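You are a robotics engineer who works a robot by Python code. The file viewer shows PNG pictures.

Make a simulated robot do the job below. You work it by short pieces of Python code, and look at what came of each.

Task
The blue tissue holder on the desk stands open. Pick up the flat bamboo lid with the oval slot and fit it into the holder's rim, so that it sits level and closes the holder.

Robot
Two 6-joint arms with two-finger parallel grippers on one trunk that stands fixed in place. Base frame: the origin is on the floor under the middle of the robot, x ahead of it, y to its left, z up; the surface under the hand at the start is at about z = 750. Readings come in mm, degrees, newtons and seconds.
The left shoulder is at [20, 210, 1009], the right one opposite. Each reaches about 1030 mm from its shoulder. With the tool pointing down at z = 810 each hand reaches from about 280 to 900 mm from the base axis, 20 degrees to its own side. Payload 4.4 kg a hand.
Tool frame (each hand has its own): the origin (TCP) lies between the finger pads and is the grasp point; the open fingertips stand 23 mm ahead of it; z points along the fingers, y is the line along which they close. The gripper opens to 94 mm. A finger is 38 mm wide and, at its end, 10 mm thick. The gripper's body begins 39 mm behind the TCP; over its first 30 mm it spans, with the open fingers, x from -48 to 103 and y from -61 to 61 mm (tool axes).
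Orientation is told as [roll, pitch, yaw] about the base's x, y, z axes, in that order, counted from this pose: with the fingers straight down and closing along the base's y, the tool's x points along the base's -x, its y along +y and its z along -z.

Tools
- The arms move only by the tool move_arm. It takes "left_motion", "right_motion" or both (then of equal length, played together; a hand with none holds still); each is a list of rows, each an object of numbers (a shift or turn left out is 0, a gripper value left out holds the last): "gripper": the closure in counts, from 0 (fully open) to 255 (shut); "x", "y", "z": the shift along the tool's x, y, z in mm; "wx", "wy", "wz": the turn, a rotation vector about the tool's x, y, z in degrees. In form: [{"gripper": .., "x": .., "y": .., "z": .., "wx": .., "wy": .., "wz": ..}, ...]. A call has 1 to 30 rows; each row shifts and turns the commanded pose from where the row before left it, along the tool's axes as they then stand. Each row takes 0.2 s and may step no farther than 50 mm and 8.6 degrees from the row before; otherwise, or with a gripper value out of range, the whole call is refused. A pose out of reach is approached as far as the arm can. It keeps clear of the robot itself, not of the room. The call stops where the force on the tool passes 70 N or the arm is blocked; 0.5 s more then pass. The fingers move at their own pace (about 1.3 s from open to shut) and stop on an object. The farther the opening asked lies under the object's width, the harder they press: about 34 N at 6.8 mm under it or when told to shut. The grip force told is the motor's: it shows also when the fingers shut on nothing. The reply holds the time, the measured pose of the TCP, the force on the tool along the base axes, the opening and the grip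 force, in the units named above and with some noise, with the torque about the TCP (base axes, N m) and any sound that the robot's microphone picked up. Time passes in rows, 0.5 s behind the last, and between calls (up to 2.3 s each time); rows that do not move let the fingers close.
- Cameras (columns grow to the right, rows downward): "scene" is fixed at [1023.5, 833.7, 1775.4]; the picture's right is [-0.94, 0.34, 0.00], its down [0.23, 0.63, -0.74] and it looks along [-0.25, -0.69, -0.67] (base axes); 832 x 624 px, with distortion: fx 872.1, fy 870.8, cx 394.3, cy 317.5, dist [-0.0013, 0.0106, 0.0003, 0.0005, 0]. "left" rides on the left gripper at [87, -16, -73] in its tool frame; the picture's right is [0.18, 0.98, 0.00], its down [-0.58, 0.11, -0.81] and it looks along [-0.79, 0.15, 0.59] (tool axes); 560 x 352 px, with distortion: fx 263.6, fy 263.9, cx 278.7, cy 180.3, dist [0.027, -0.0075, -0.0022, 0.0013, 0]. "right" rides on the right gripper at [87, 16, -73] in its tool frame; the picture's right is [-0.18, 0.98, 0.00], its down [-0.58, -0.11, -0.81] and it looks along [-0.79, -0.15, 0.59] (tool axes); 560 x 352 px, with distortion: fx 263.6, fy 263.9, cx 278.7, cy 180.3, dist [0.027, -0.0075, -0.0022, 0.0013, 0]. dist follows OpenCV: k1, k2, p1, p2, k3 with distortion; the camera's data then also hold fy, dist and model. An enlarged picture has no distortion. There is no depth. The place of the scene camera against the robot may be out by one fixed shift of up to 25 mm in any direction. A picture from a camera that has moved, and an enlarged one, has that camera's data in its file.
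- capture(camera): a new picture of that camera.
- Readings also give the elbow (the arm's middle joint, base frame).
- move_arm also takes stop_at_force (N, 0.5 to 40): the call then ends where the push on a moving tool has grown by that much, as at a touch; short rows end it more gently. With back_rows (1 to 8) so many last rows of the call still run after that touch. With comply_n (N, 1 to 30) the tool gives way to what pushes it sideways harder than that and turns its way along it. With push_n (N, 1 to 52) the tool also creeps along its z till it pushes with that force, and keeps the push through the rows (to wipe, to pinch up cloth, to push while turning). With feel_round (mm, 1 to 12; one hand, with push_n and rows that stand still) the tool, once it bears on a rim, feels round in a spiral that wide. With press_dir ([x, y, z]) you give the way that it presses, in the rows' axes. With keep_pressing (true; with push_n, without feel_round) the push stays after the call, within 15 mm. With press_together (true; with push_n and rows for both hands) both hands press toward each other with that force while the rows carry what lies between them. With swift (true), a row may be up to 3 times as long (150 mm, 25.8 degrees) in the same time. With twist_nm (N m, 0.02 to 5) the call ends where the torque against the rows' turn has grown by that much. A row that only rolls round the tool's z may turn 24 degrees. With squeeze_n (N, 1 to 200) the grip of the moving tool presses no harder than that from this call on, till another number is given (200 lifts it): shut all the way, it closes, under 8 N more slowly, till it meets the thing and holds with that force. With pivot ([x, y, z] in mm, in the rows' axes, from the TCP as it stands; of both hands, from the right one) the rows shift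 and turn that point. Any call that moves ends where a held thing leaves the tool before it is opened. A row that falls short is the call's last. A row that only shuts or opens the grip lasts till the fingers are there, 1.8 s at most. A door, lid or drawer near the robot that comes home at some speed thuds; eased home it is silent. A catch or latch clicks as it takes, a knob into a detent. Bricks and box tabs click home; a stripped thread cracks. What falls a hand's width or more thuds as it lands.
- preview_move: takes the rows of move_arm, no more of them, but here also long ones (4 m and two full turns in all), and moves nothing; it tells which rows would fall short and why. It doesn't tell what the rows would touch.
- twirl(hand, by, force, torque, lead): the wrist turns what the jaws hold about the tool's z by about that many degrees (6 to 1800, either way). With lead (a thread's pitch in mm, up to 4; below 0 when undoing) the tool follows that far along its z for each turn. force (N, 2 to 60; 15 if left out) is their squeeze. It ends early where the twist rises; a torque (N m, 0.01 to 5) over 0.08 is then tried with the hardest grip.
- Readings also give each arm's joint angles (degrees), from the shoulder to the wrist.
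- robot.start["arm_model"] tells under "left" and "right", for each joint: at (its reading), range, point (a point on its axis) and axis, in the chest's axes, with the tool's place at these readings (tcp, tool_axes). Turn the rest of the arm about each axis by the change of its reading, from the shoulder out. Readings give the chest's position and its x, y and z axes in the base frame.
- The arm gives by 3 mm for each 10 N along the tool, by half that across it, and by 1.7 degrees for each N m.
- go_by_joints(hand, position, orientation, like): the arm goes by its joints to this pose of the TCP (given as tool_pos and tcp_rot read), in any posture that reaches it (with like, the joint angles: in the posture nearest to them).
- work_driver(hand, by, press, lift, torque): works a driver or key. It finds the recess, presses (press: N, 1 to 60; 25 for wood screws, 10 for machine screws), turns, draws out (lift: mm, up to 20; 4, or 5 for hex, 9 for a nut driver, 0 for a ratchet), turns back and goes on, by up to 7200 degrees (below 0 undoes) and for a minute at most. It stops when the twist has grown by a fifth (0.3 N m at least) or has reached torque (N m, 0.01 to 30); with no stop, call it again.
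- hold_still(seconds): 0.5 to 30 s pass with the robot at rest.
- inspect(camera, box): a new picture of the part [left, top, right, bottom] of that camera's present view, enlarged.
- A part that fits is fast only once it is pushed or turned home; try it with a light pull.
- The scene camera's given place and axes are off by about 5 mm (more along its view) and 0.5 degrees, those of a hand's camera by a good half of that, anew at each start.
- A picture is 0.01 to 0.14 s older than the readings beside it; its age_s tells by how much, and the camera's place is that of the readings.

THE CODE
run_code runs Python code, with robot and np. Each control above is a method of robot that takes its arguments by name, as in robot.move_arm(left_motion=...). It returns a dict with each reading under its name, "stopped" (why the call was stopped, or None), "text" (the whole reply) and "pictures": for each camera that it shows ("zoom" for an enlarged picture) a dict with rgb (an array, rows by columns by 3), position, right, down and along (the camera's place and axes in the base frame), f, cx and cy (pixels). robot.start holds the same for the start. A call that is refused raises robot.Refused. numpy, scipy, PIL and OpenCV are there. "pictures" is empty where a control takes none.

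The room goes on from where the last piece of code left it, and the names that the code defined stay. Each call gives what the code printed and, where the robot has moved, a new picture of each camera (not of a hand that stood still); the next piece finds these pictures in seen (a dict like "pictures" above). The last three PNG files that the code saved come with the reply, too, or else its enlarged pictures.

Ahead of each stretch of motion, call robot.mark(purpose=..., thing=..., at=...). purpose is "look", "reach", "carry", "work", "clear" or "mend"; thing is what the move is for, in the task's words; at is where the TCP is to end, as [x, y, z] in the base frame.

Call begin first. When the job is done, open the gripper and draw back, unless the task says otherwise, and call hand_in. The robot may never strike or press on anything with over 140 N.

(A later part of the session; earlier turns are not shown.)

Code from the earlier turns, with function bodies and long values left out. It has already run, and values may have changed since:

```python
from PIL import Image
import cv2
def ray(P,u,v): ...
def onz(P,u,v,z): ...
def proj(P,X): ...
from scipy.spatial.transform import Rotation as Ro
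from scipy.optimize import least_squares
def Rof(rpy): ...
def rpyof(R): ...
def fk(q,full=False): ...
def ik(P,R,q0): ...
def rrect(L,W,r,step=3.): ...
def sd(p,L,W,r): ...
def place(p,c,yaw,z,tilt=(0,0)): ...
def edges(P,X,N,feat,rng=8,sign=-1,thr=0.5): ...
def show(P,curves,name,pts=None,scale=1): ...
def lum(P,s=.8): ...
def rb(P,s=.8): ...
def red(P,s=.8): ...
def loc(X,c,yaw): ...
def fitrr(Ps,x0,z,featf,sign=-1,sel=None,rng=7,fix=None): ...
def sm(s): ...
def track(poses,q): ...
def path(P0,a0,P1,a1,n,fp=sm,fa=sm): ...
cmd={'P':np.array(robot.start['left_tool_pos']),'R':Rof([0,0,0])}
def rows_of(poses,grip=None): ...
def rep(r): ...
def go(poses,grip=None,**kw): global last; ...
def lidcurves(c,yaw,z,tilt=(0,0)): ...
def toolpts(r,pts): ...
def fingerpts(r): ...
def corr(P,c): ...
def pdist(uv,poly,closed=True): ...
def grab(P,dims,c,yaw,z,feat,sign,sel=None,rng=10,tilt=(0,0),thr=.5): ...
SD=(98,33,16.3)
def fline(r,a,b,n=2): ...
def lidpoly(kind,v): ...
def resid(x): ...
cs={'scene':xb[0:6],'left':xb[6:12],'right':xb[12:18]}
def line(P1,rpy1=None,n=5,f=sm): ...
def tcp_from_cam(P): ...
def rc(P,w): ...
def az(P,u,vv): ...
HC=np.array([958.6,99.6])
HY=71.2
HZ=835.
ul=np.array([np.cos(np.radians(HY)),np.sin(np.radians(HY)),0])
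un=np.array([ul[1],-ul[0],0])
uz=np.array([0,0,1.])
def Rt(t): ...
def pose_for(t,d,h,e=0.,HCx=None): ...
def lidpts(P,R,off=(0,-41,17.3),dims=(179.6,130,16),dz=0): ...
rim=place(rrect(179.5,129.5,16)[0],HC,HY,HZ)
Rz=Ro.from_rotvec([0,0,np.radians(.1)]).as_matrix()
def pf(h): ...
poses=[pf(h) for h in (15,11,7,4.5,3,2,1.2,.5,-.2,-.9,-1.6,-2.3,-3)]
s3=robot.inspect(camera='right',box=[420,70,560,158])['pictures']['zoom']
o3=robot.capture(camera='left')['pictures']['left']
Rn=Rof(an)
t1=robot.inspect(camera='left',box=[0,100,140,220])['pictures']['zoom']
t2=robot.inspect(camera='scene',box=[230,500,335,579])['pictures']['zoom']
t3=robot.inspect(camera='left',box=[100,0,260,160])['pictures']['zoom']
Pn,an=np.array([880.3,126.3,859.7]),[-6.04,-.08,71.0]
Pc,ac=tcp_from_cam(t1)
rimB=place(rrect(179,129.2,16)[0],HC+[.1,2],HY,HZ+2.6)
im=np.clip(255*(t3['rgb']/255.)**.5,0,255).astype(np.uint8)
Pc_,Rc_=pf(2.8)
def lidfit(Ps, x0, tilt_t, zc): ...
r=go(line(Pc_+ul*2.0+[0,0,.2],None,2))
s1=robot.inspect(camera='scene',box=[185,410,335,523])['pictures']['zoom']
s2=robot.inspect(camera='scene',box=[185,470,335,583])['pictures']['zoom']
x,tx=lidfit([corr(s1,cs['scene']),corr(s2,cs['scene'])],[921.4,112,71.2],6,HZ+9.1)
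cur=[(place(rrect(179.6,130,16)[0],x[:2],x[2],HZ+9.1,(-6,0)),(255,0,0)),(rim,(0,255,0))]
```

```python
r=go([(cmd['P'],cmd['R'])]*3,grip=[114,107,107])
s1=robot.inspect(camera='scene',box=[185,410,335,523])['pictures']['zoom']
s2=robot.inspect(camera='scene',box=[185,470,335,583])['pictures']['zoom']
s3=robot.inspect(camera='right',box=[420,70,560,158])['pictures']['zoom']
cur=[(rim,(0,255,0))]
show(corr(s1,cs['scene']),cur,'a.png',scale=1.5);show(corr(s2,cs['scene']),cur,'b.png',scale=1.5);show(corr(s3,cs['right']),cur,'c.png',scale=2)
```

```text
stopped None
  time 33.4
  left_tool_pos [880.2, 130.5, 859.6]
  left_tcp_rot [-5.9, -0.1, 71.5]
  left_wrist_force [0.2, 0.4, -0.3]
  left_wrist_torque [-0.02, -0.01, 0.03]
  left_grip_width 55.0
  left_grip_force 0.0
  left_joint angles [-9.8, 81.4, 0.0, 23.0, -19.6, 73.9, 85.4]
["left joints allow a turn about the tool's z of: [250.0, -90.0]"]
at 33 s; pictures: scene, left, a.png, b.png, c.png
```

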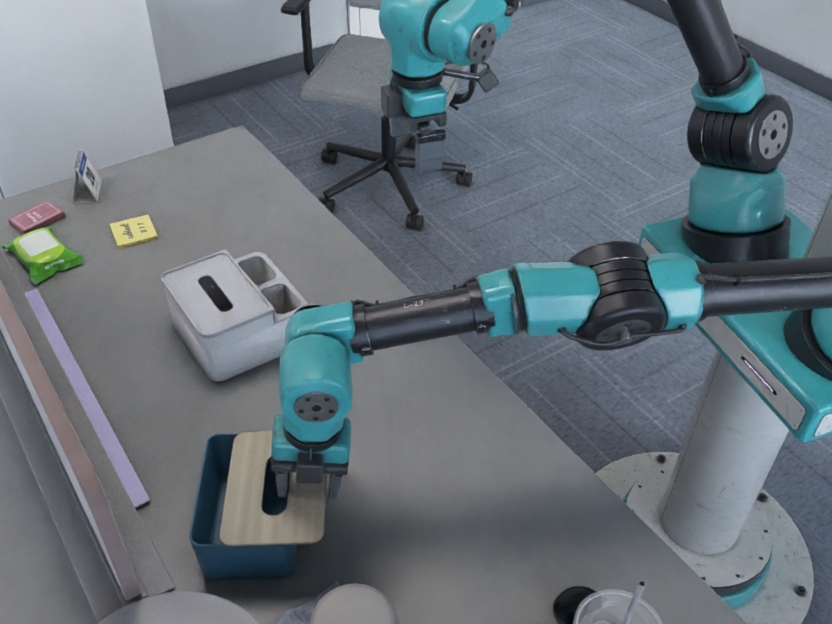

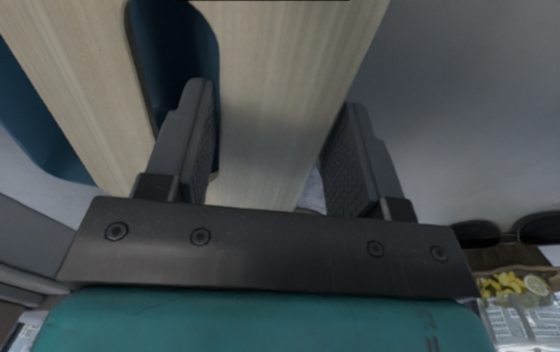

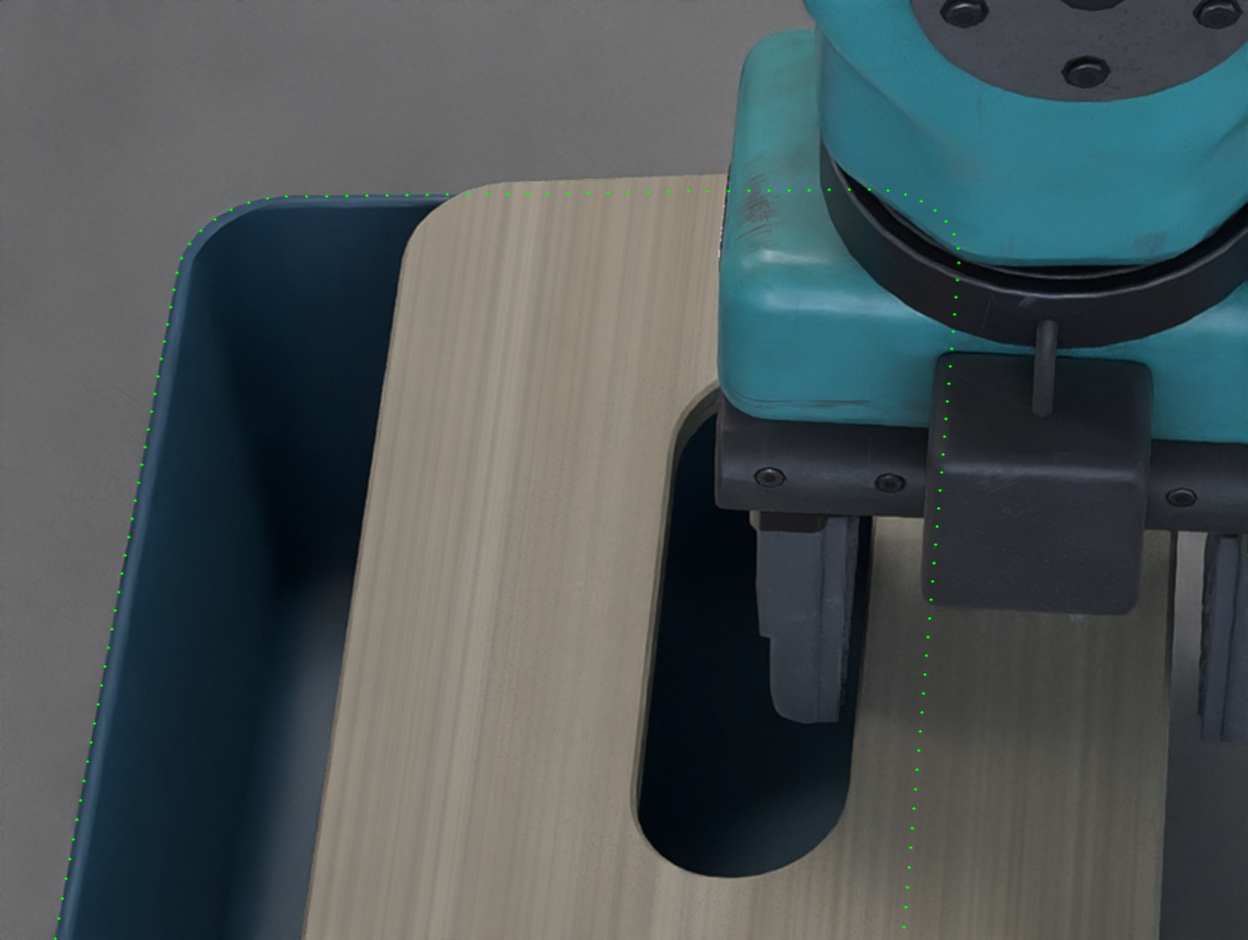

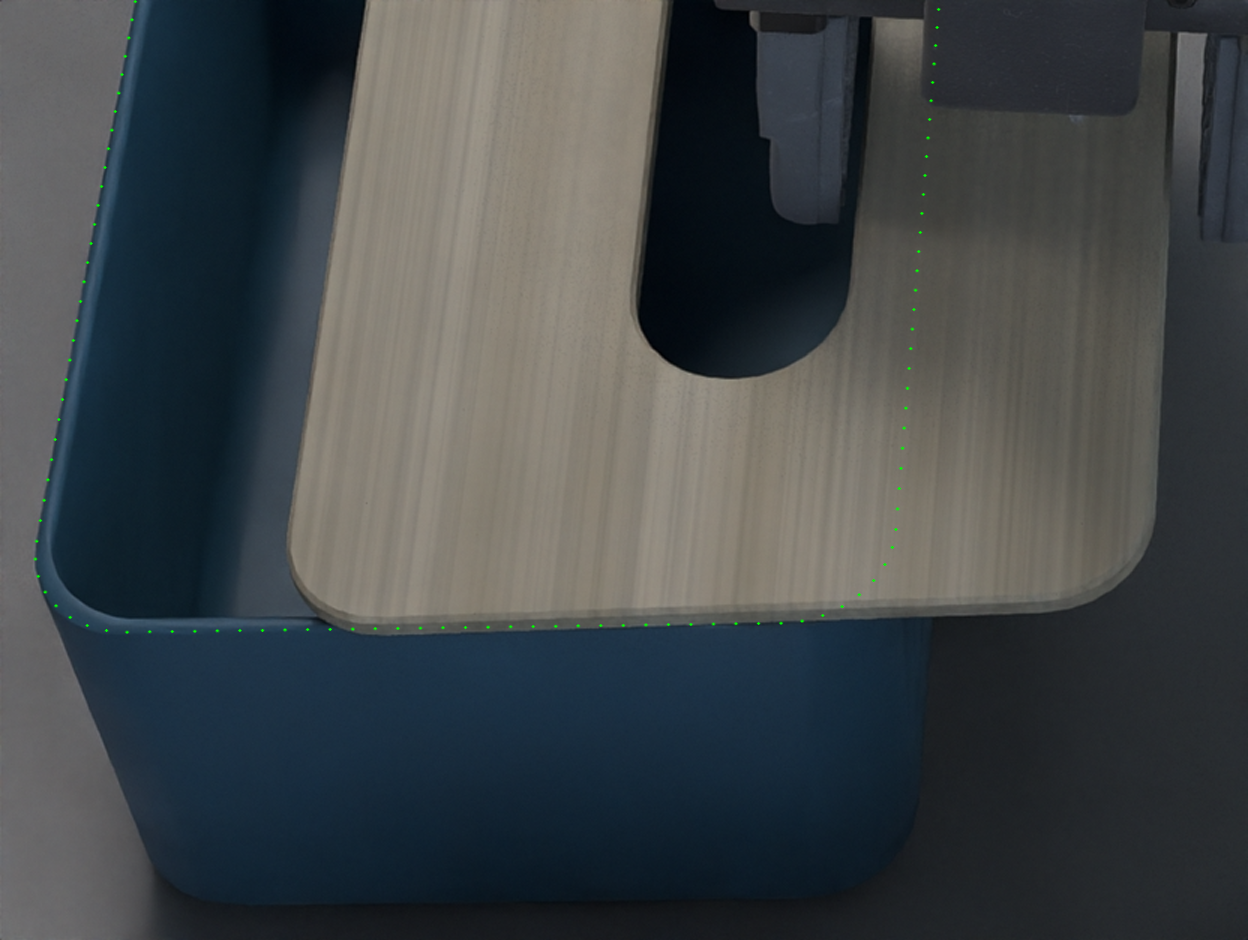

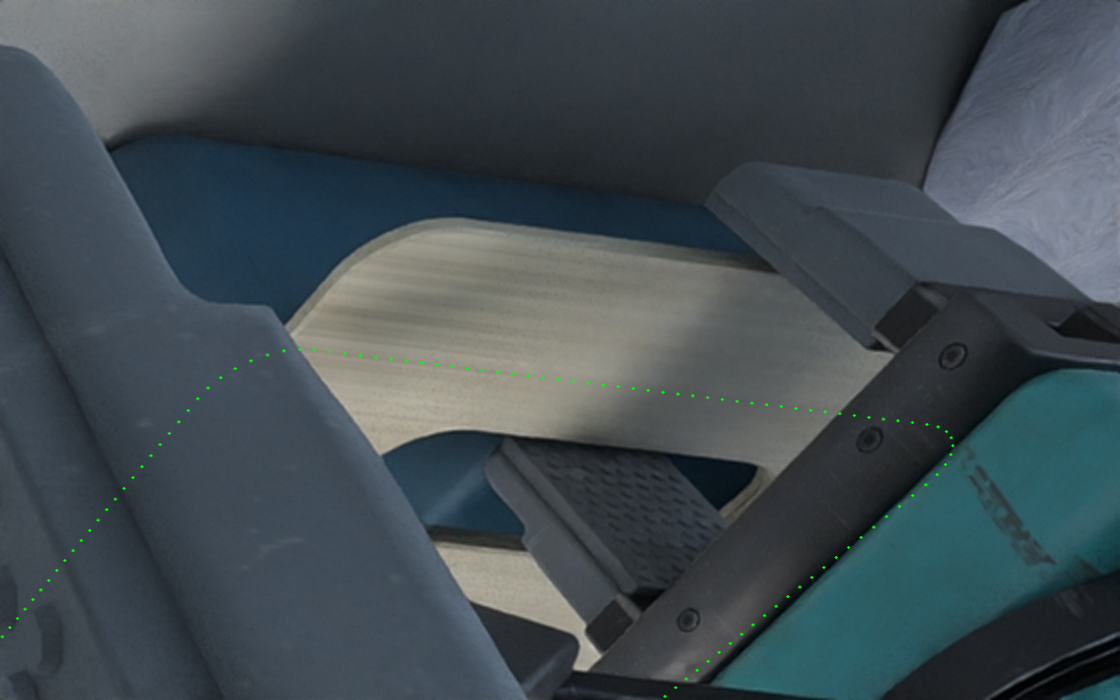

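```python
E0=cmd['P']+cmd['R']@[0,24.3,17.5]+un*39.07;E0[2]=838.0   # near edge when flush, at rim height
W2=27.5
def tip_pose(d,h,t,e=0):
    R=Rt(t);tip=E0-un*d+uz*h+ul*e;return tip-R@[0,W2,23],R
tip=cmd['P']+cmd['R']@[0,W2,23];print('tip d,h',-(tip-E0)@un,tip[2]-838)
d0=-(tip-E0)@un;h0=tip[2]-838
def tl(d): return 8+14*np.clip((41-d)/41,0,1)
poses=[tip_pose(d0,h0+2.5,6.4),tip_pose(d0-.3,h0+6,7),tip_pose(d0-1,3.8,7.7)]
for d in (39,37,34.5,32,29.5,27,24.5,22,20,18.5,18):
    poses.append(tip_pose(d,3.6+.5*d/39,tl(d)))
print(track(poses+[tip_pose(0,2,22)],last['left_joint angles']))
print(robot.preview_move(left_motion=rows_of(poses+[tip_pose(0,2,22)]))['text'])
robot.mark(purpose='work',thing='bamboo lid',at=[float(a) for a in tip_pose(0,2,22)[0]])
r=go(poses,stop_at_force=5)
def look(scale=1.5):
    global s1,s2,s3
    s1=robot.inspect(camera='scene',box=[185,410,335,523])['pictures']['zoom']
    s2=robot.inspect(camera='scene',box=[185,470,335,583])['pictures']['zoom']
    s3=robot.inspect(camera='right',box=[420,70,560,158])['pictures']['zoom']
    cur=[(rim,(0,255,0))]
    show(corr(s1,cs['scene']),cur,'a.png',scale=scale);show(corr(s2,cs['scene']),cur,'b.png',scale=scale);show(corr(s3,cs['right']),cur,'c.png',scale=2)
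look()
```

```text
tip d,h 41.677559545660955 -3.90743529668282
[[ -9.92  81.31   0.    22.76 -19.51  73.77  85.2    0.  ]
 [ -9.98  79.83   0.    25.58 -19.59  71.94  85.71   0.  ]
 [-10.    78.71   0.    27.81 -19.67  70.19  86.11   0.  ]
 [ -9.99  77.8    0.    29.8  -19.74  68.19  86.46   0.  ]
 [ -9.98  77.62   0.    30.21 -19.73  67.29  86.53   0.  ]
 [ -9.98  77.4    0.    30.71 -19.71  66.17  86.6    0.  ]
 [ -9.97  77.19   0.    31.2  -19.7   65.06  86.67   0.  ]
 [ -9.96  76.99   0.    31.67 -19.69  63.95  86.74   0.  ]
 [ -9.95  76.8    0.    32.13 -19.68  62.84  86.81   0.  ]
 [ -9.94  76.62   0.    32.58 -19.67  61.73  86.87   0.  ]
 [ -9.92  76.45   0.    33.01 -19.66  60.63  86.93   0.  ]
 [ -9.91  76.31   0.    33.34 -19.66  59.76  86.98   0.  ]
 [ -9.91  76.22   0.    33.59 -19.66  59.1   87.01   0.  ]
 [ -9.9   76.19   0.    33.67 -19.66  58.88  87.03   0.  ]
 [ -9.73  75.37   0.    36.34 -19.68  50.95  87.39   0.  ]]
every row is in reach
stopped None
  time 36.4
  left_tool_pos [897.6, 124.3, 871.5]
  left_tcp_rot [-15.6, 0.0, 71.3]
  left_wrist_force [0.0, 1.0, 0.5]
  left_wrist_torque [0.02, 0.01, 0.0]
  left_grip_width 55.0
  left_grip_force 0.1
  left_joint angles [-9.9, 76.0, 0.0, 34.1, -19.6, 59.0, 87.1]
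["left joints allow a turn about the tool's z of: [260.0, -80.0]"]
at 36 s; pictures: scene, left, a.png, b.png, c.png
```

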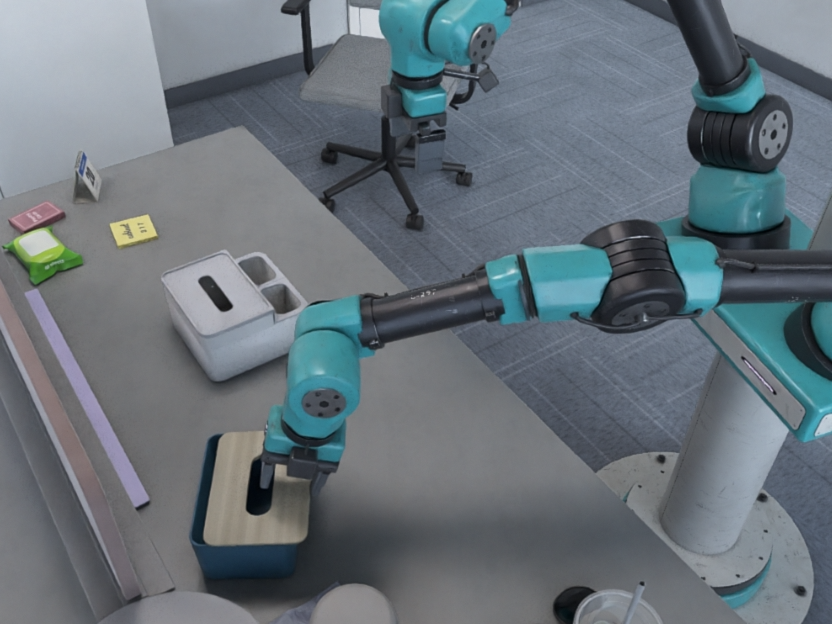

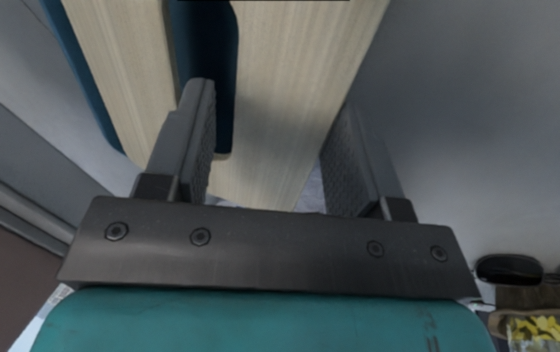

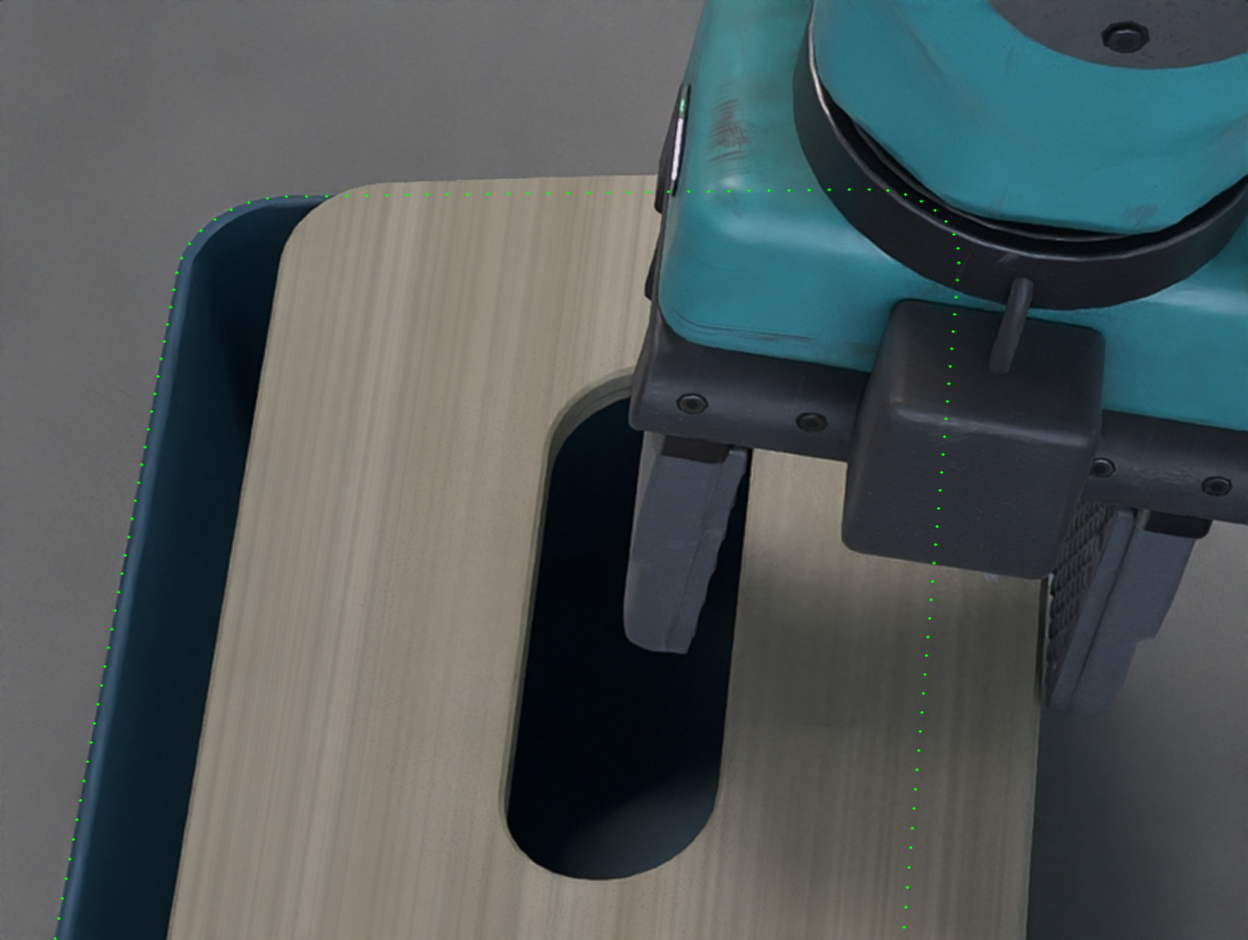

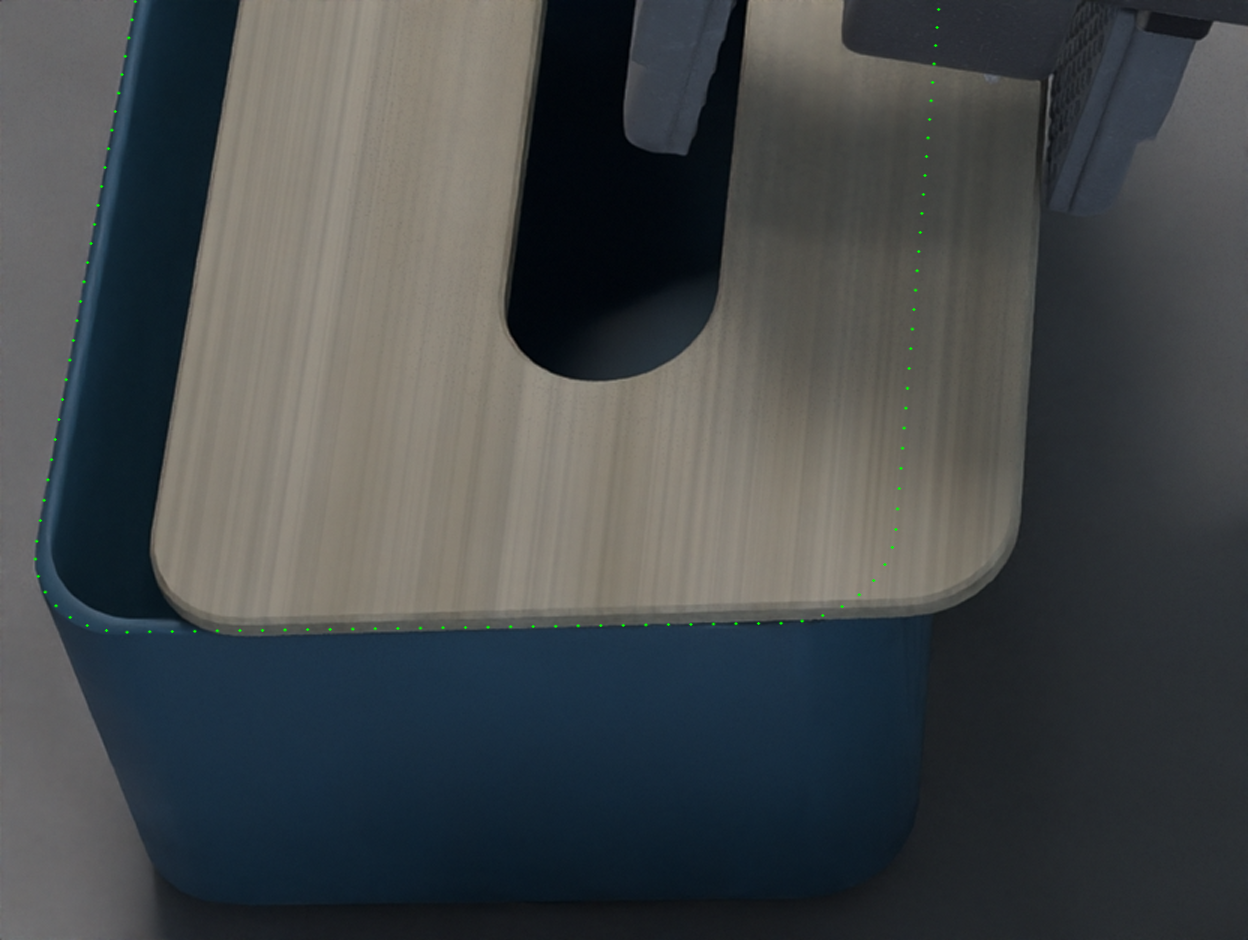

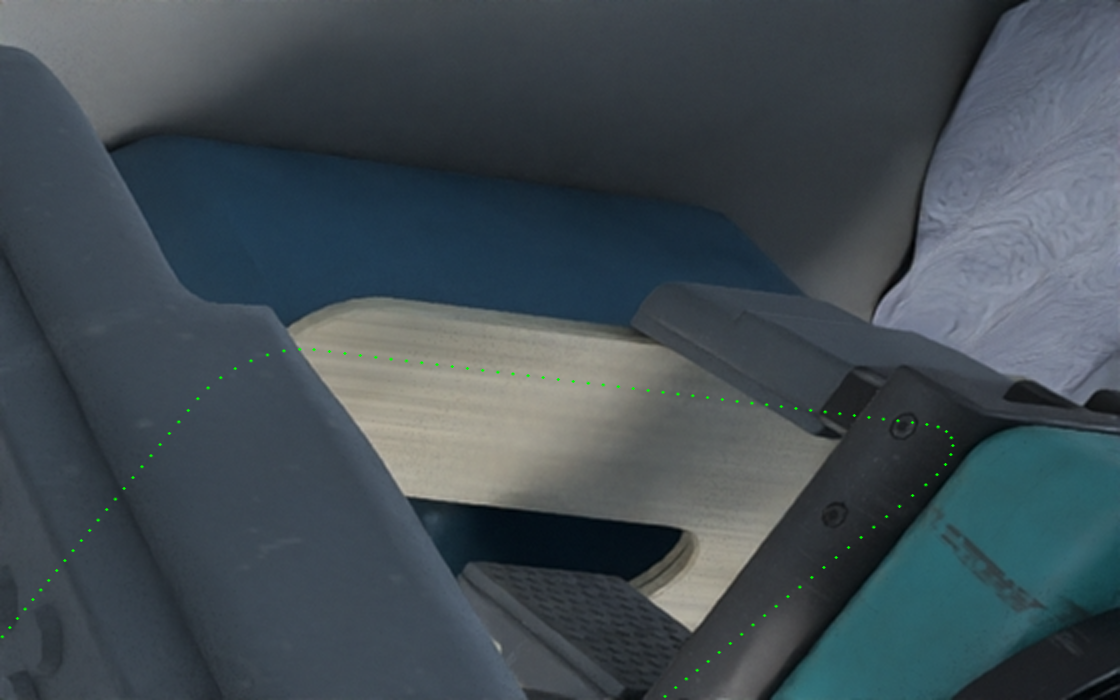

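```python
print(lidfit([corr(s1,cs['scene']),corr(s2,cs['scene'])],[941.6,105.5,71.2],-1.9,HZ+4.7))
poses=[tip_pose(d,3.6+.5*d/39,tl(d)) for d in (17,15,12.5,10,8,6,4.5,3.5,3)]
r=go(poses,stop_at_force=5)
look()
print(lidfit([corr(s1,cs['scene']),corr(s2,cs['scene'])],[955.8,100.7,71.2],-1.6,HZ+4.6))
```

```text
(array([942.03, 106.13,  71.33]), 'along 0.84 across -17.79 yaw 0.16 res 0.24')
stopped None
  time 38.5
  left_tool_pos [909.6, 120.2, 872.4]
  left_tcp_rot [-21.0, 0.1, 71.3]
  left_wrist_force [-1.1, -0.5, 0.6]
  left_wrist_torque [-0.02, 0.02, 0.01]
  left_grip_width 55.0
  left_grip_force 0.1
  left_joint angles [-9.7, 75.0, 0.0, 36.7, -19.6, 52.0, 87.4]
["left joints allow a turn about the tool's z of: [260.0, -80.0]"]
(array([956.47, 101.52,  71.33]), 'along 1.13 across -2.63 yaw 0.16 res 0.29')
at 39 s; pictures: scene, left, a.png, b.png, c.png
```

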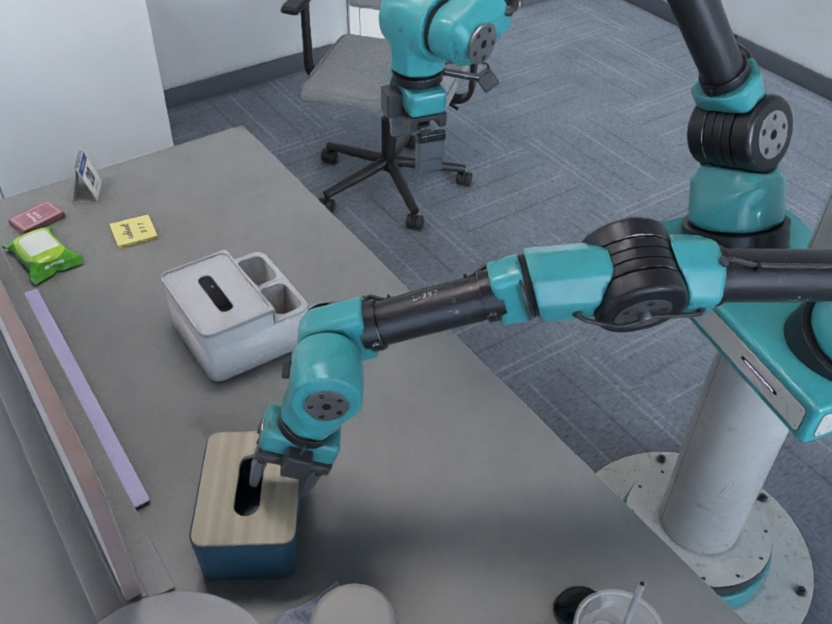

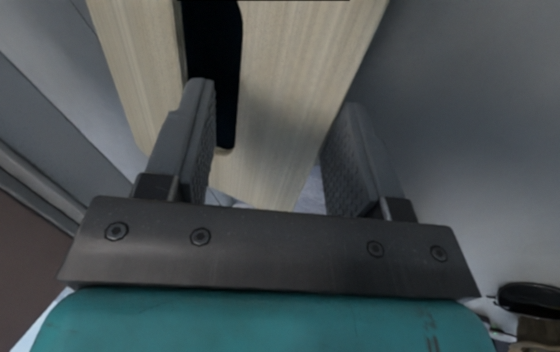

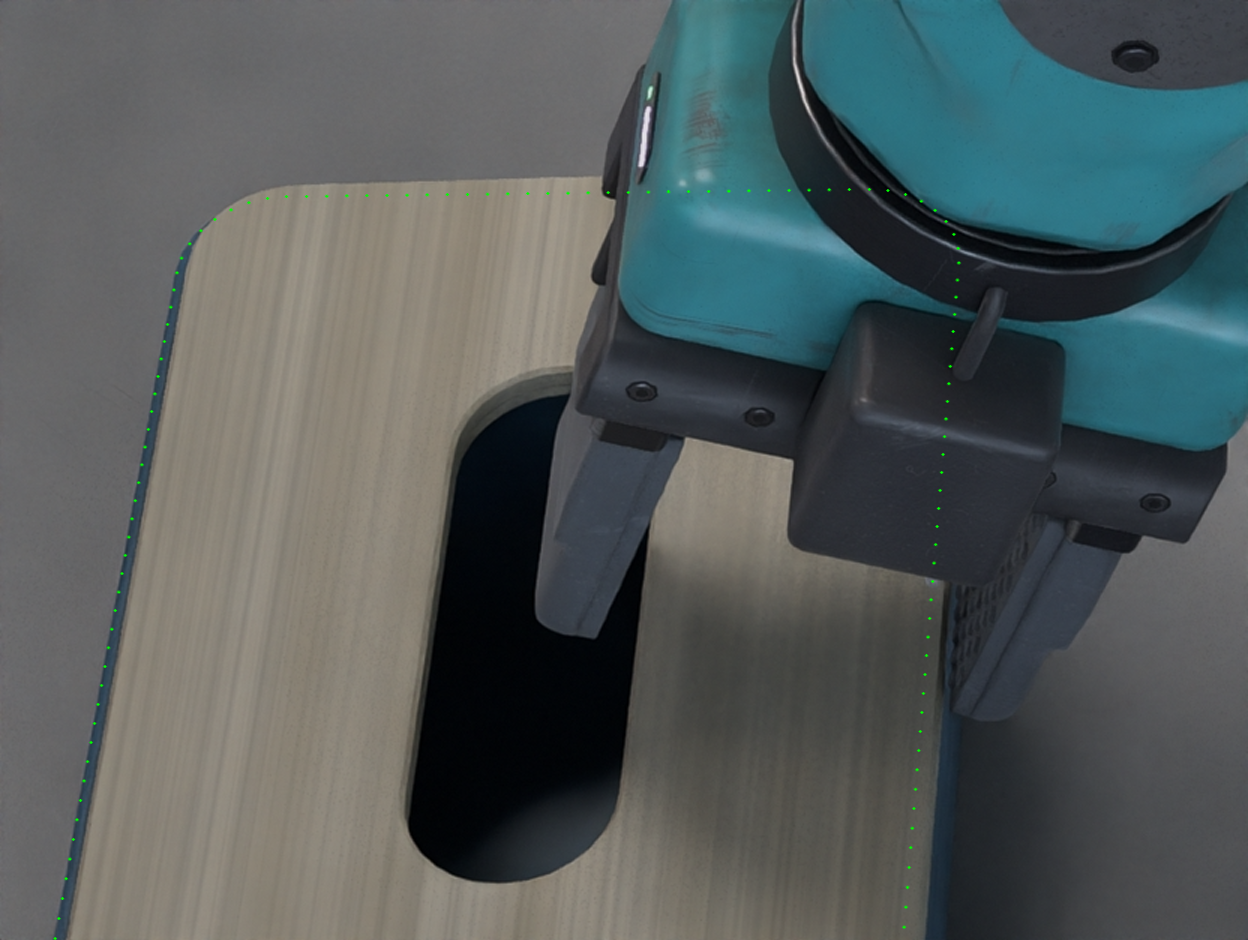

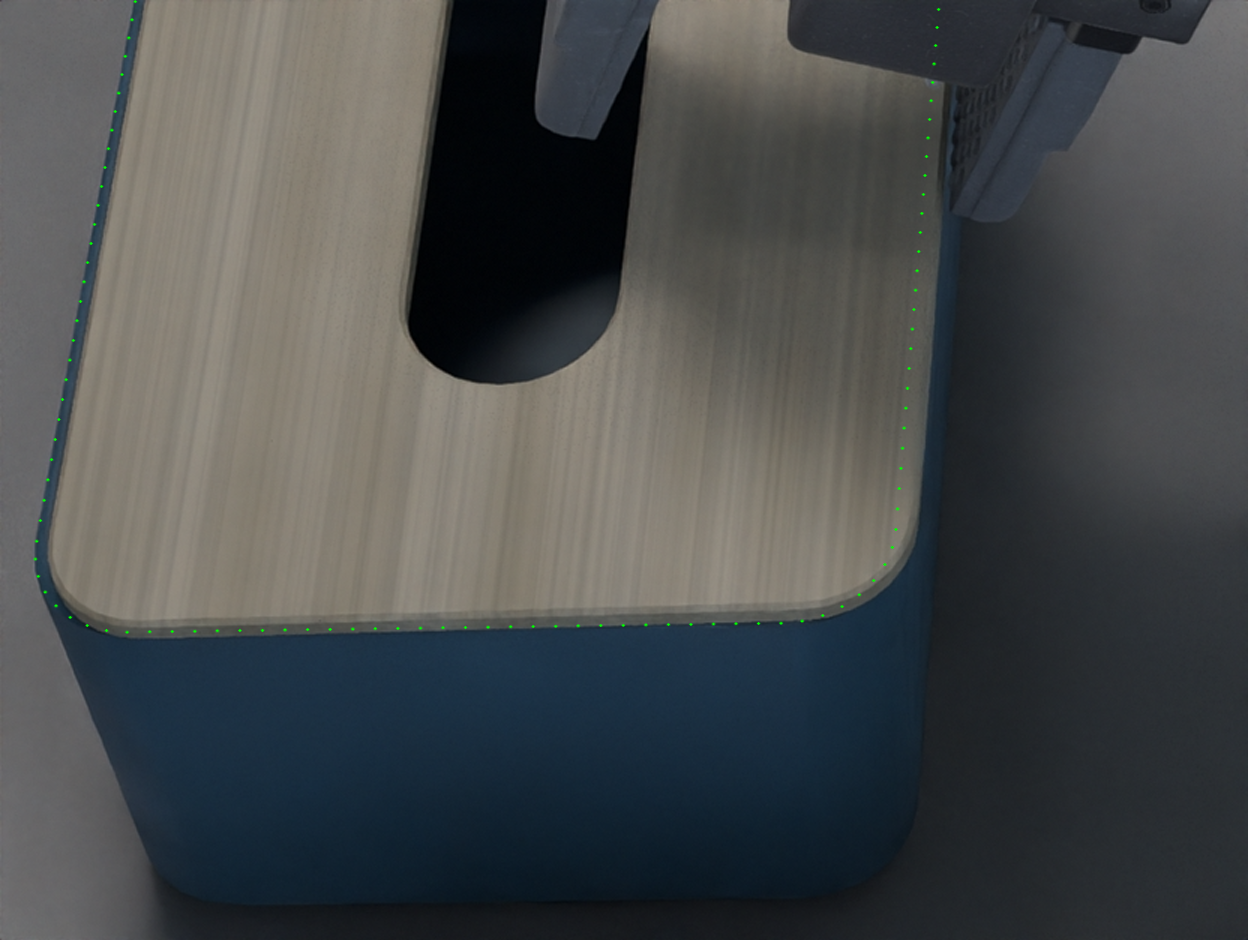

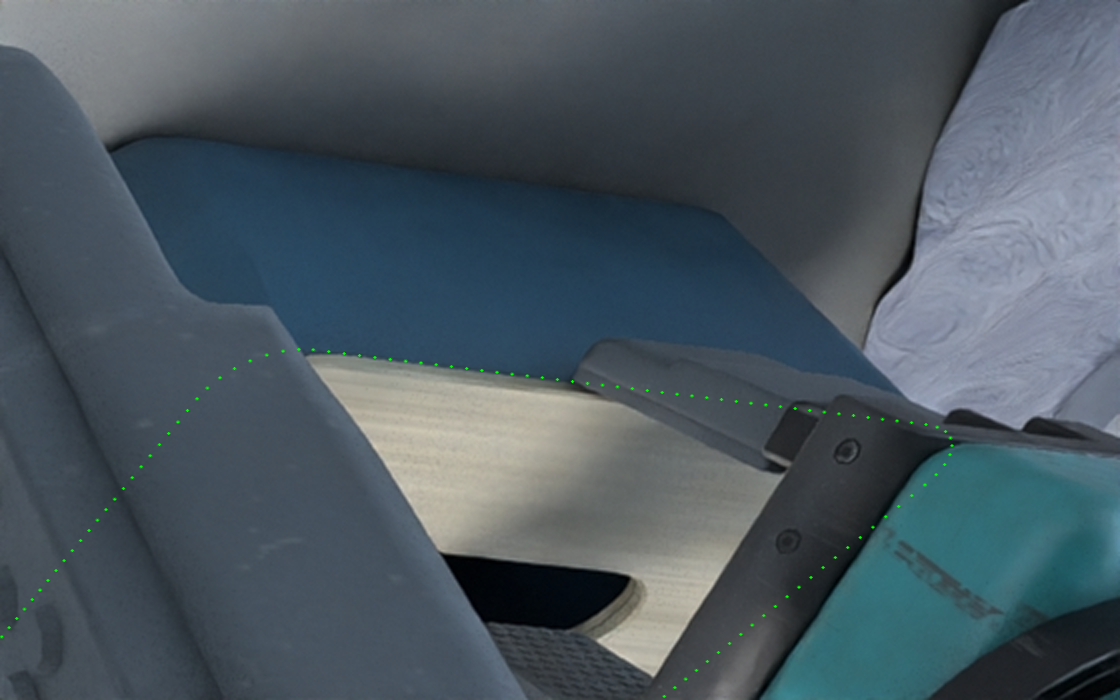

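```python
poses=[tip_pose(d,h,21.2,e) for d,h,e in ((2.3,3.6,-.1),(1.6,3.4,-.3),(1.0,3.0,-.4),(.5,2.4,-.5),(.3,1.8,-.5),(.3,1.5,-.5))]
r=go(poses,stop_at_force=5)
look()
print(lidfit([corr(s1,cs['scene']),corr(s2,cs['scene'])],[958.6,100,71.2],0,HZ+3.1))
```

```text
stopped None
  time 40.1
  left_tool_pos [911.6, 118.6, 870.8]
  left_tcp_rot [-20.9, 0.2, 71.3]
  left_wrist_force [-0.5, 0.7, -0.4]
  left_wrist_torque [0.01, -0.01, -0.01]
  left_grip_width 55.0
  left_grip_force 0.5
  left_joint angles [-9.7, 76.1, 0.0, 34.5, -19.3, 53.0, 87.0]
["left joints allow a turn about the tool's z of: [260.0, -80.0]"]
(array([958.14, 100.09,  71.39]), 'along 0.31 across -0.59 yaw 0.22 res 0.22')
at 40 s; pictures: scene, a.png, b.png, c.png
```

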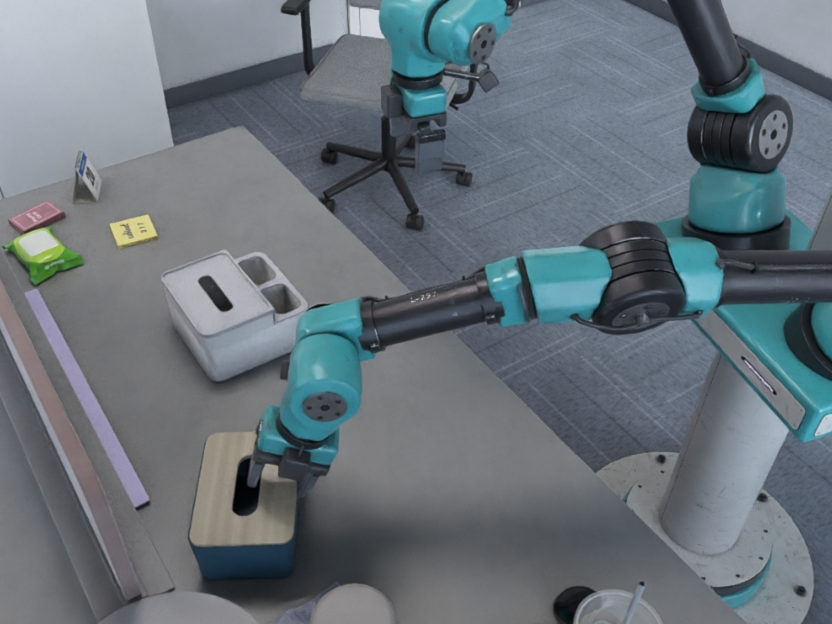

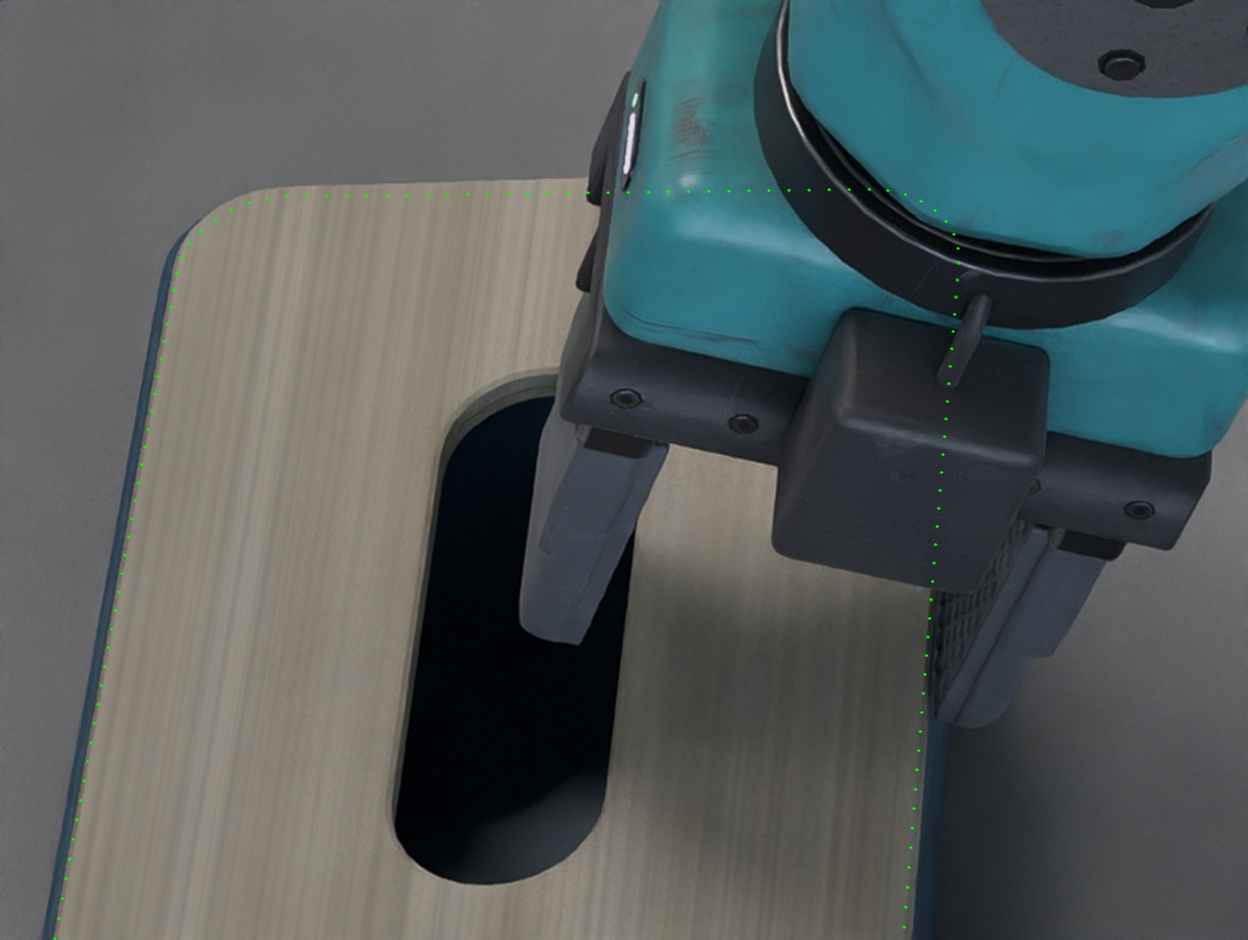

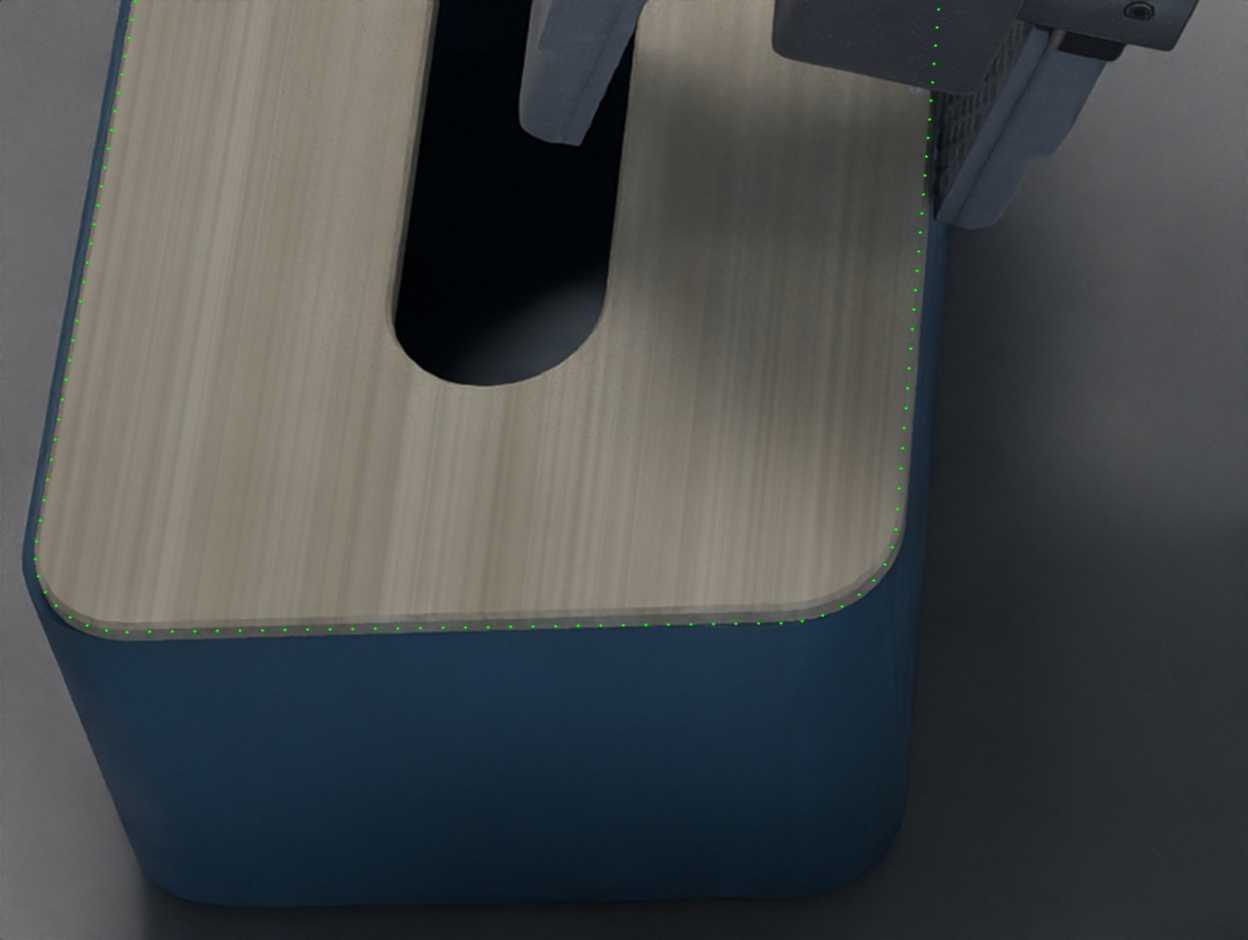

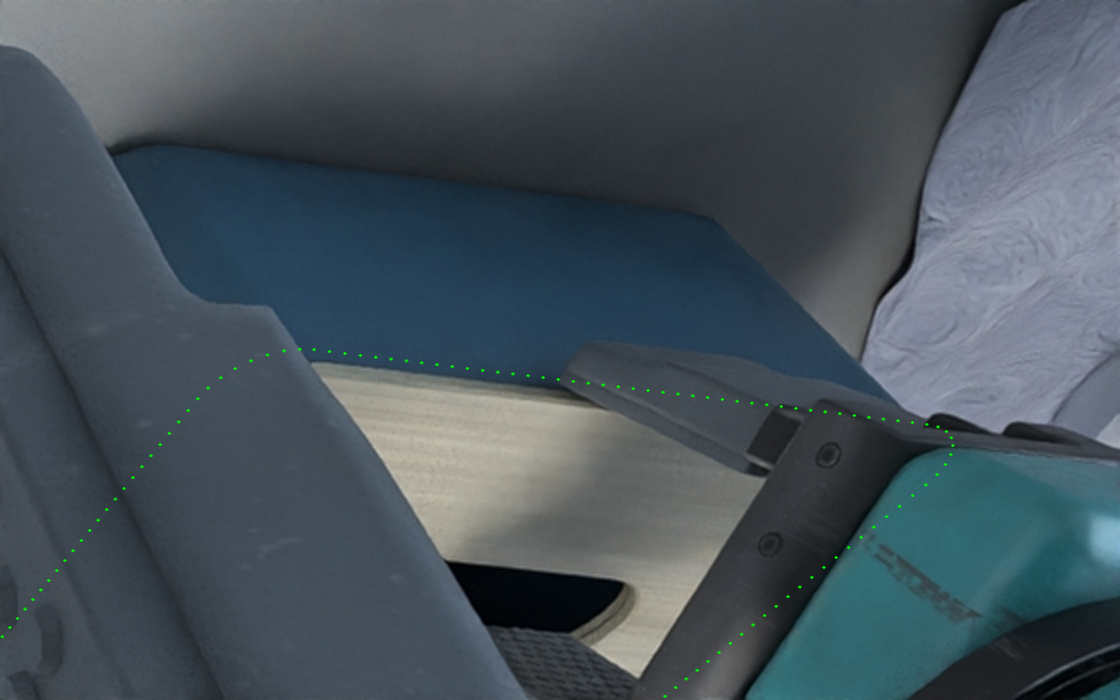

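```python
def fp(s,h,t,w,e=-.5):
    R=Rt(t);tip=E0+un*s+uz*h+ul*e;return tip-R@[0,w/2,23],R
SE=np.array([81.1,-1.95])             # lower edge of the slot's far wall (s,h)
n45=np.array([1,1])/2**.5;a45=np.array([1,-1])/2**.5
tipS=SE+3.2*a45-2.0*n45               # tip 3 mm past that edge, pad 2 mm off it
print(tipS)
from scipy.interpolate import PchipInterpolator as PC
key=np.array([[0,-.3,1.5,21.2,55],[2,-3,7,22.5,55],[4,0,17,26,50],[6,15,22,32,42],[8,36,23,39,36],[10,57,20,44,36],[12,*(tipS-18*a45),45,36],[14,*(tipS-5*a45),45,36],[16,*tipS,45,36]])
K=PC(key[:,0],key[:,1:])(np.arange(1,17))
poses=[fp(*k) for k in K];grips=[(94.1-k[3])/.365 for k in K]
# clearance of the near finger's back and the gripper body against the lid
def lidtop(s): return 6.3-3.1*(s-2.4)/125
for k,(P,R) in zip(K,poses):
    w=k[3]/2;pts=[(0,w,23),(0,w+10,23)]+[(0,w+10,z) for z in range(4,23,2)]+[(0,w+13.5,z) for z in range(-20,6,2)]+[(0,w+16,-20),(0,55,-39),(0,-w,23)]
    X=P+np.array(pts)@R.T-E0;s_=X@un;h_=X[:,2]
    c=np.minimum(np.maximum.reduce([h_-lidtop(s_),-.6-s_,s_-48.1]),np.maximum.reduce([h_-lidtop(s_),81.1-s_,(lidtop(s_)-6.3)-h_]))
    print(k.round(1),round(c.min(),1))
print(track(poses,last['left_joint angles'])[::3])
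print(robot.preview_move(left_motion=rows_of(poses))['text'])
```

```text
[81.95 -5.63]
[-2.3  3.8 21.6 55. ] 1.7
[-3.   7.  22.5 55. ] 2.4
[-2.1 12.1 23.9 53.3] 5.6
[ 0. 17. 26. 50.] 8.4
[ 5.9 20.1 28.7 46.1] 8.9
[15. 22. 32. 42.] 10.5
[25.1 22.7 35.6 38.1] 11.0
[36. 23. 39. 36.] 11.0
[47.2 22.1 42.  36. ] 10.0
[57. 20. 44. 36.] 7.9
[63.7 14.3 44.7 36. ] 5.8
[69.2  7.1 45.  36. ] 4.9
[74.5  1.8 45.  36. ] 2.0
[78.4 -2.1 45.  36. ] 2.3
[80.7 -4.4 45.  36. ] 2.5
[81.9 -5.6 45.  36. ] 2.4
[[ -9.8   74.87   0.    37.19 -19.82  50.99  87.63   0.  ]
 [ -9.81  70.48   0.    45.9  -21.1   42.6   89.61   0.  ]
 [ -9.37  68.81   0.    51.5  -23.04  29.23  91.68   0.  ]
 [ -8.96  71.47   0.    48.57 -22.81  20.92  91.11   0.  ]
 [ -8.75  76.56   0.    39.65 -19.08  23.43  86.98   0.  ]
 [ -8.71  79.54   0.    33.73 -17.05  26.21  84.73   0.  ]]
every row is in reach
at 40 s; pictures: scene
```

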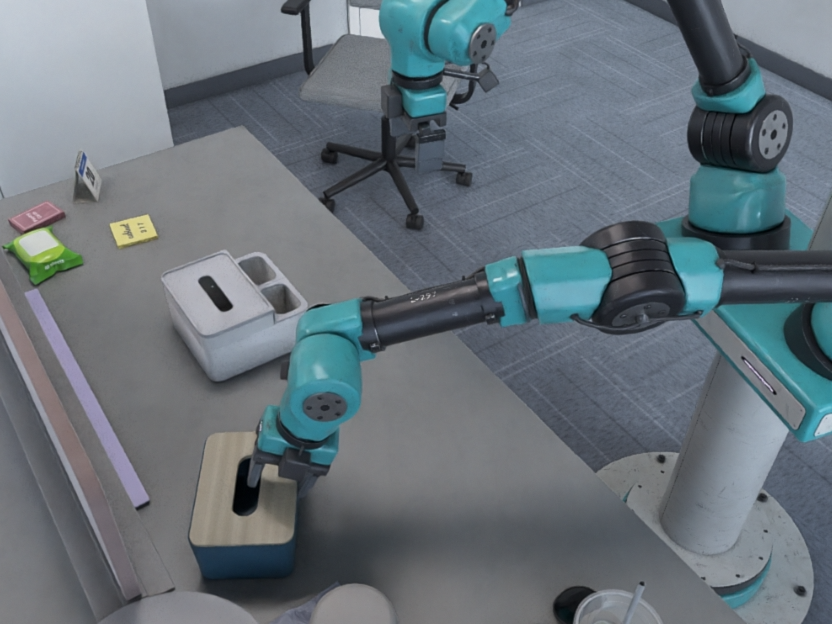

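```python
robot.mark(purpose='mend',thing='bamboo lid',at=[float(a) for a in poses[-1][0]])
r=go(poses,grip=[None]*3+[159]*13,stop_at_force=4)
look()
u1=robot.inspect(camera='left',box=[200,0,460,163])['pictures']['zoom']
Image.fromarray(cv2.resize(u1['rgb'],None,fx=2,fy=2,interpolation=cv2.INTER_CUBIC)).save('c.png')
print(cmd['P'],tcp_from_cam(u1))
```

```text
stopped None
  time 44.6
  left_tool_pos [970.0, 99.2, 860.0]
  left_tcp_rot [-44.9, 0.1, 71.2]
  left_wrist_force [0.2, -0.3, -0.6]
  left_wrist_torque [-0.01, -0.04, 0.01]
  left_grip_width 35.1
  left_grip_force 0.1
  left_joint angles [-8.6, 79.0, 0.0, 35.1, -17.2, 25.5, 85.0]
["left joints allow a turn about the tool's z of: [250.0, -80.0]"]
[971.07  98.06 861.36] (array([970.13,  96.99, 861.33]), array([-44.87,   0.03,  71.21]))
at 45 s; pictures: scene, left, a.png, b.png, c.png
```

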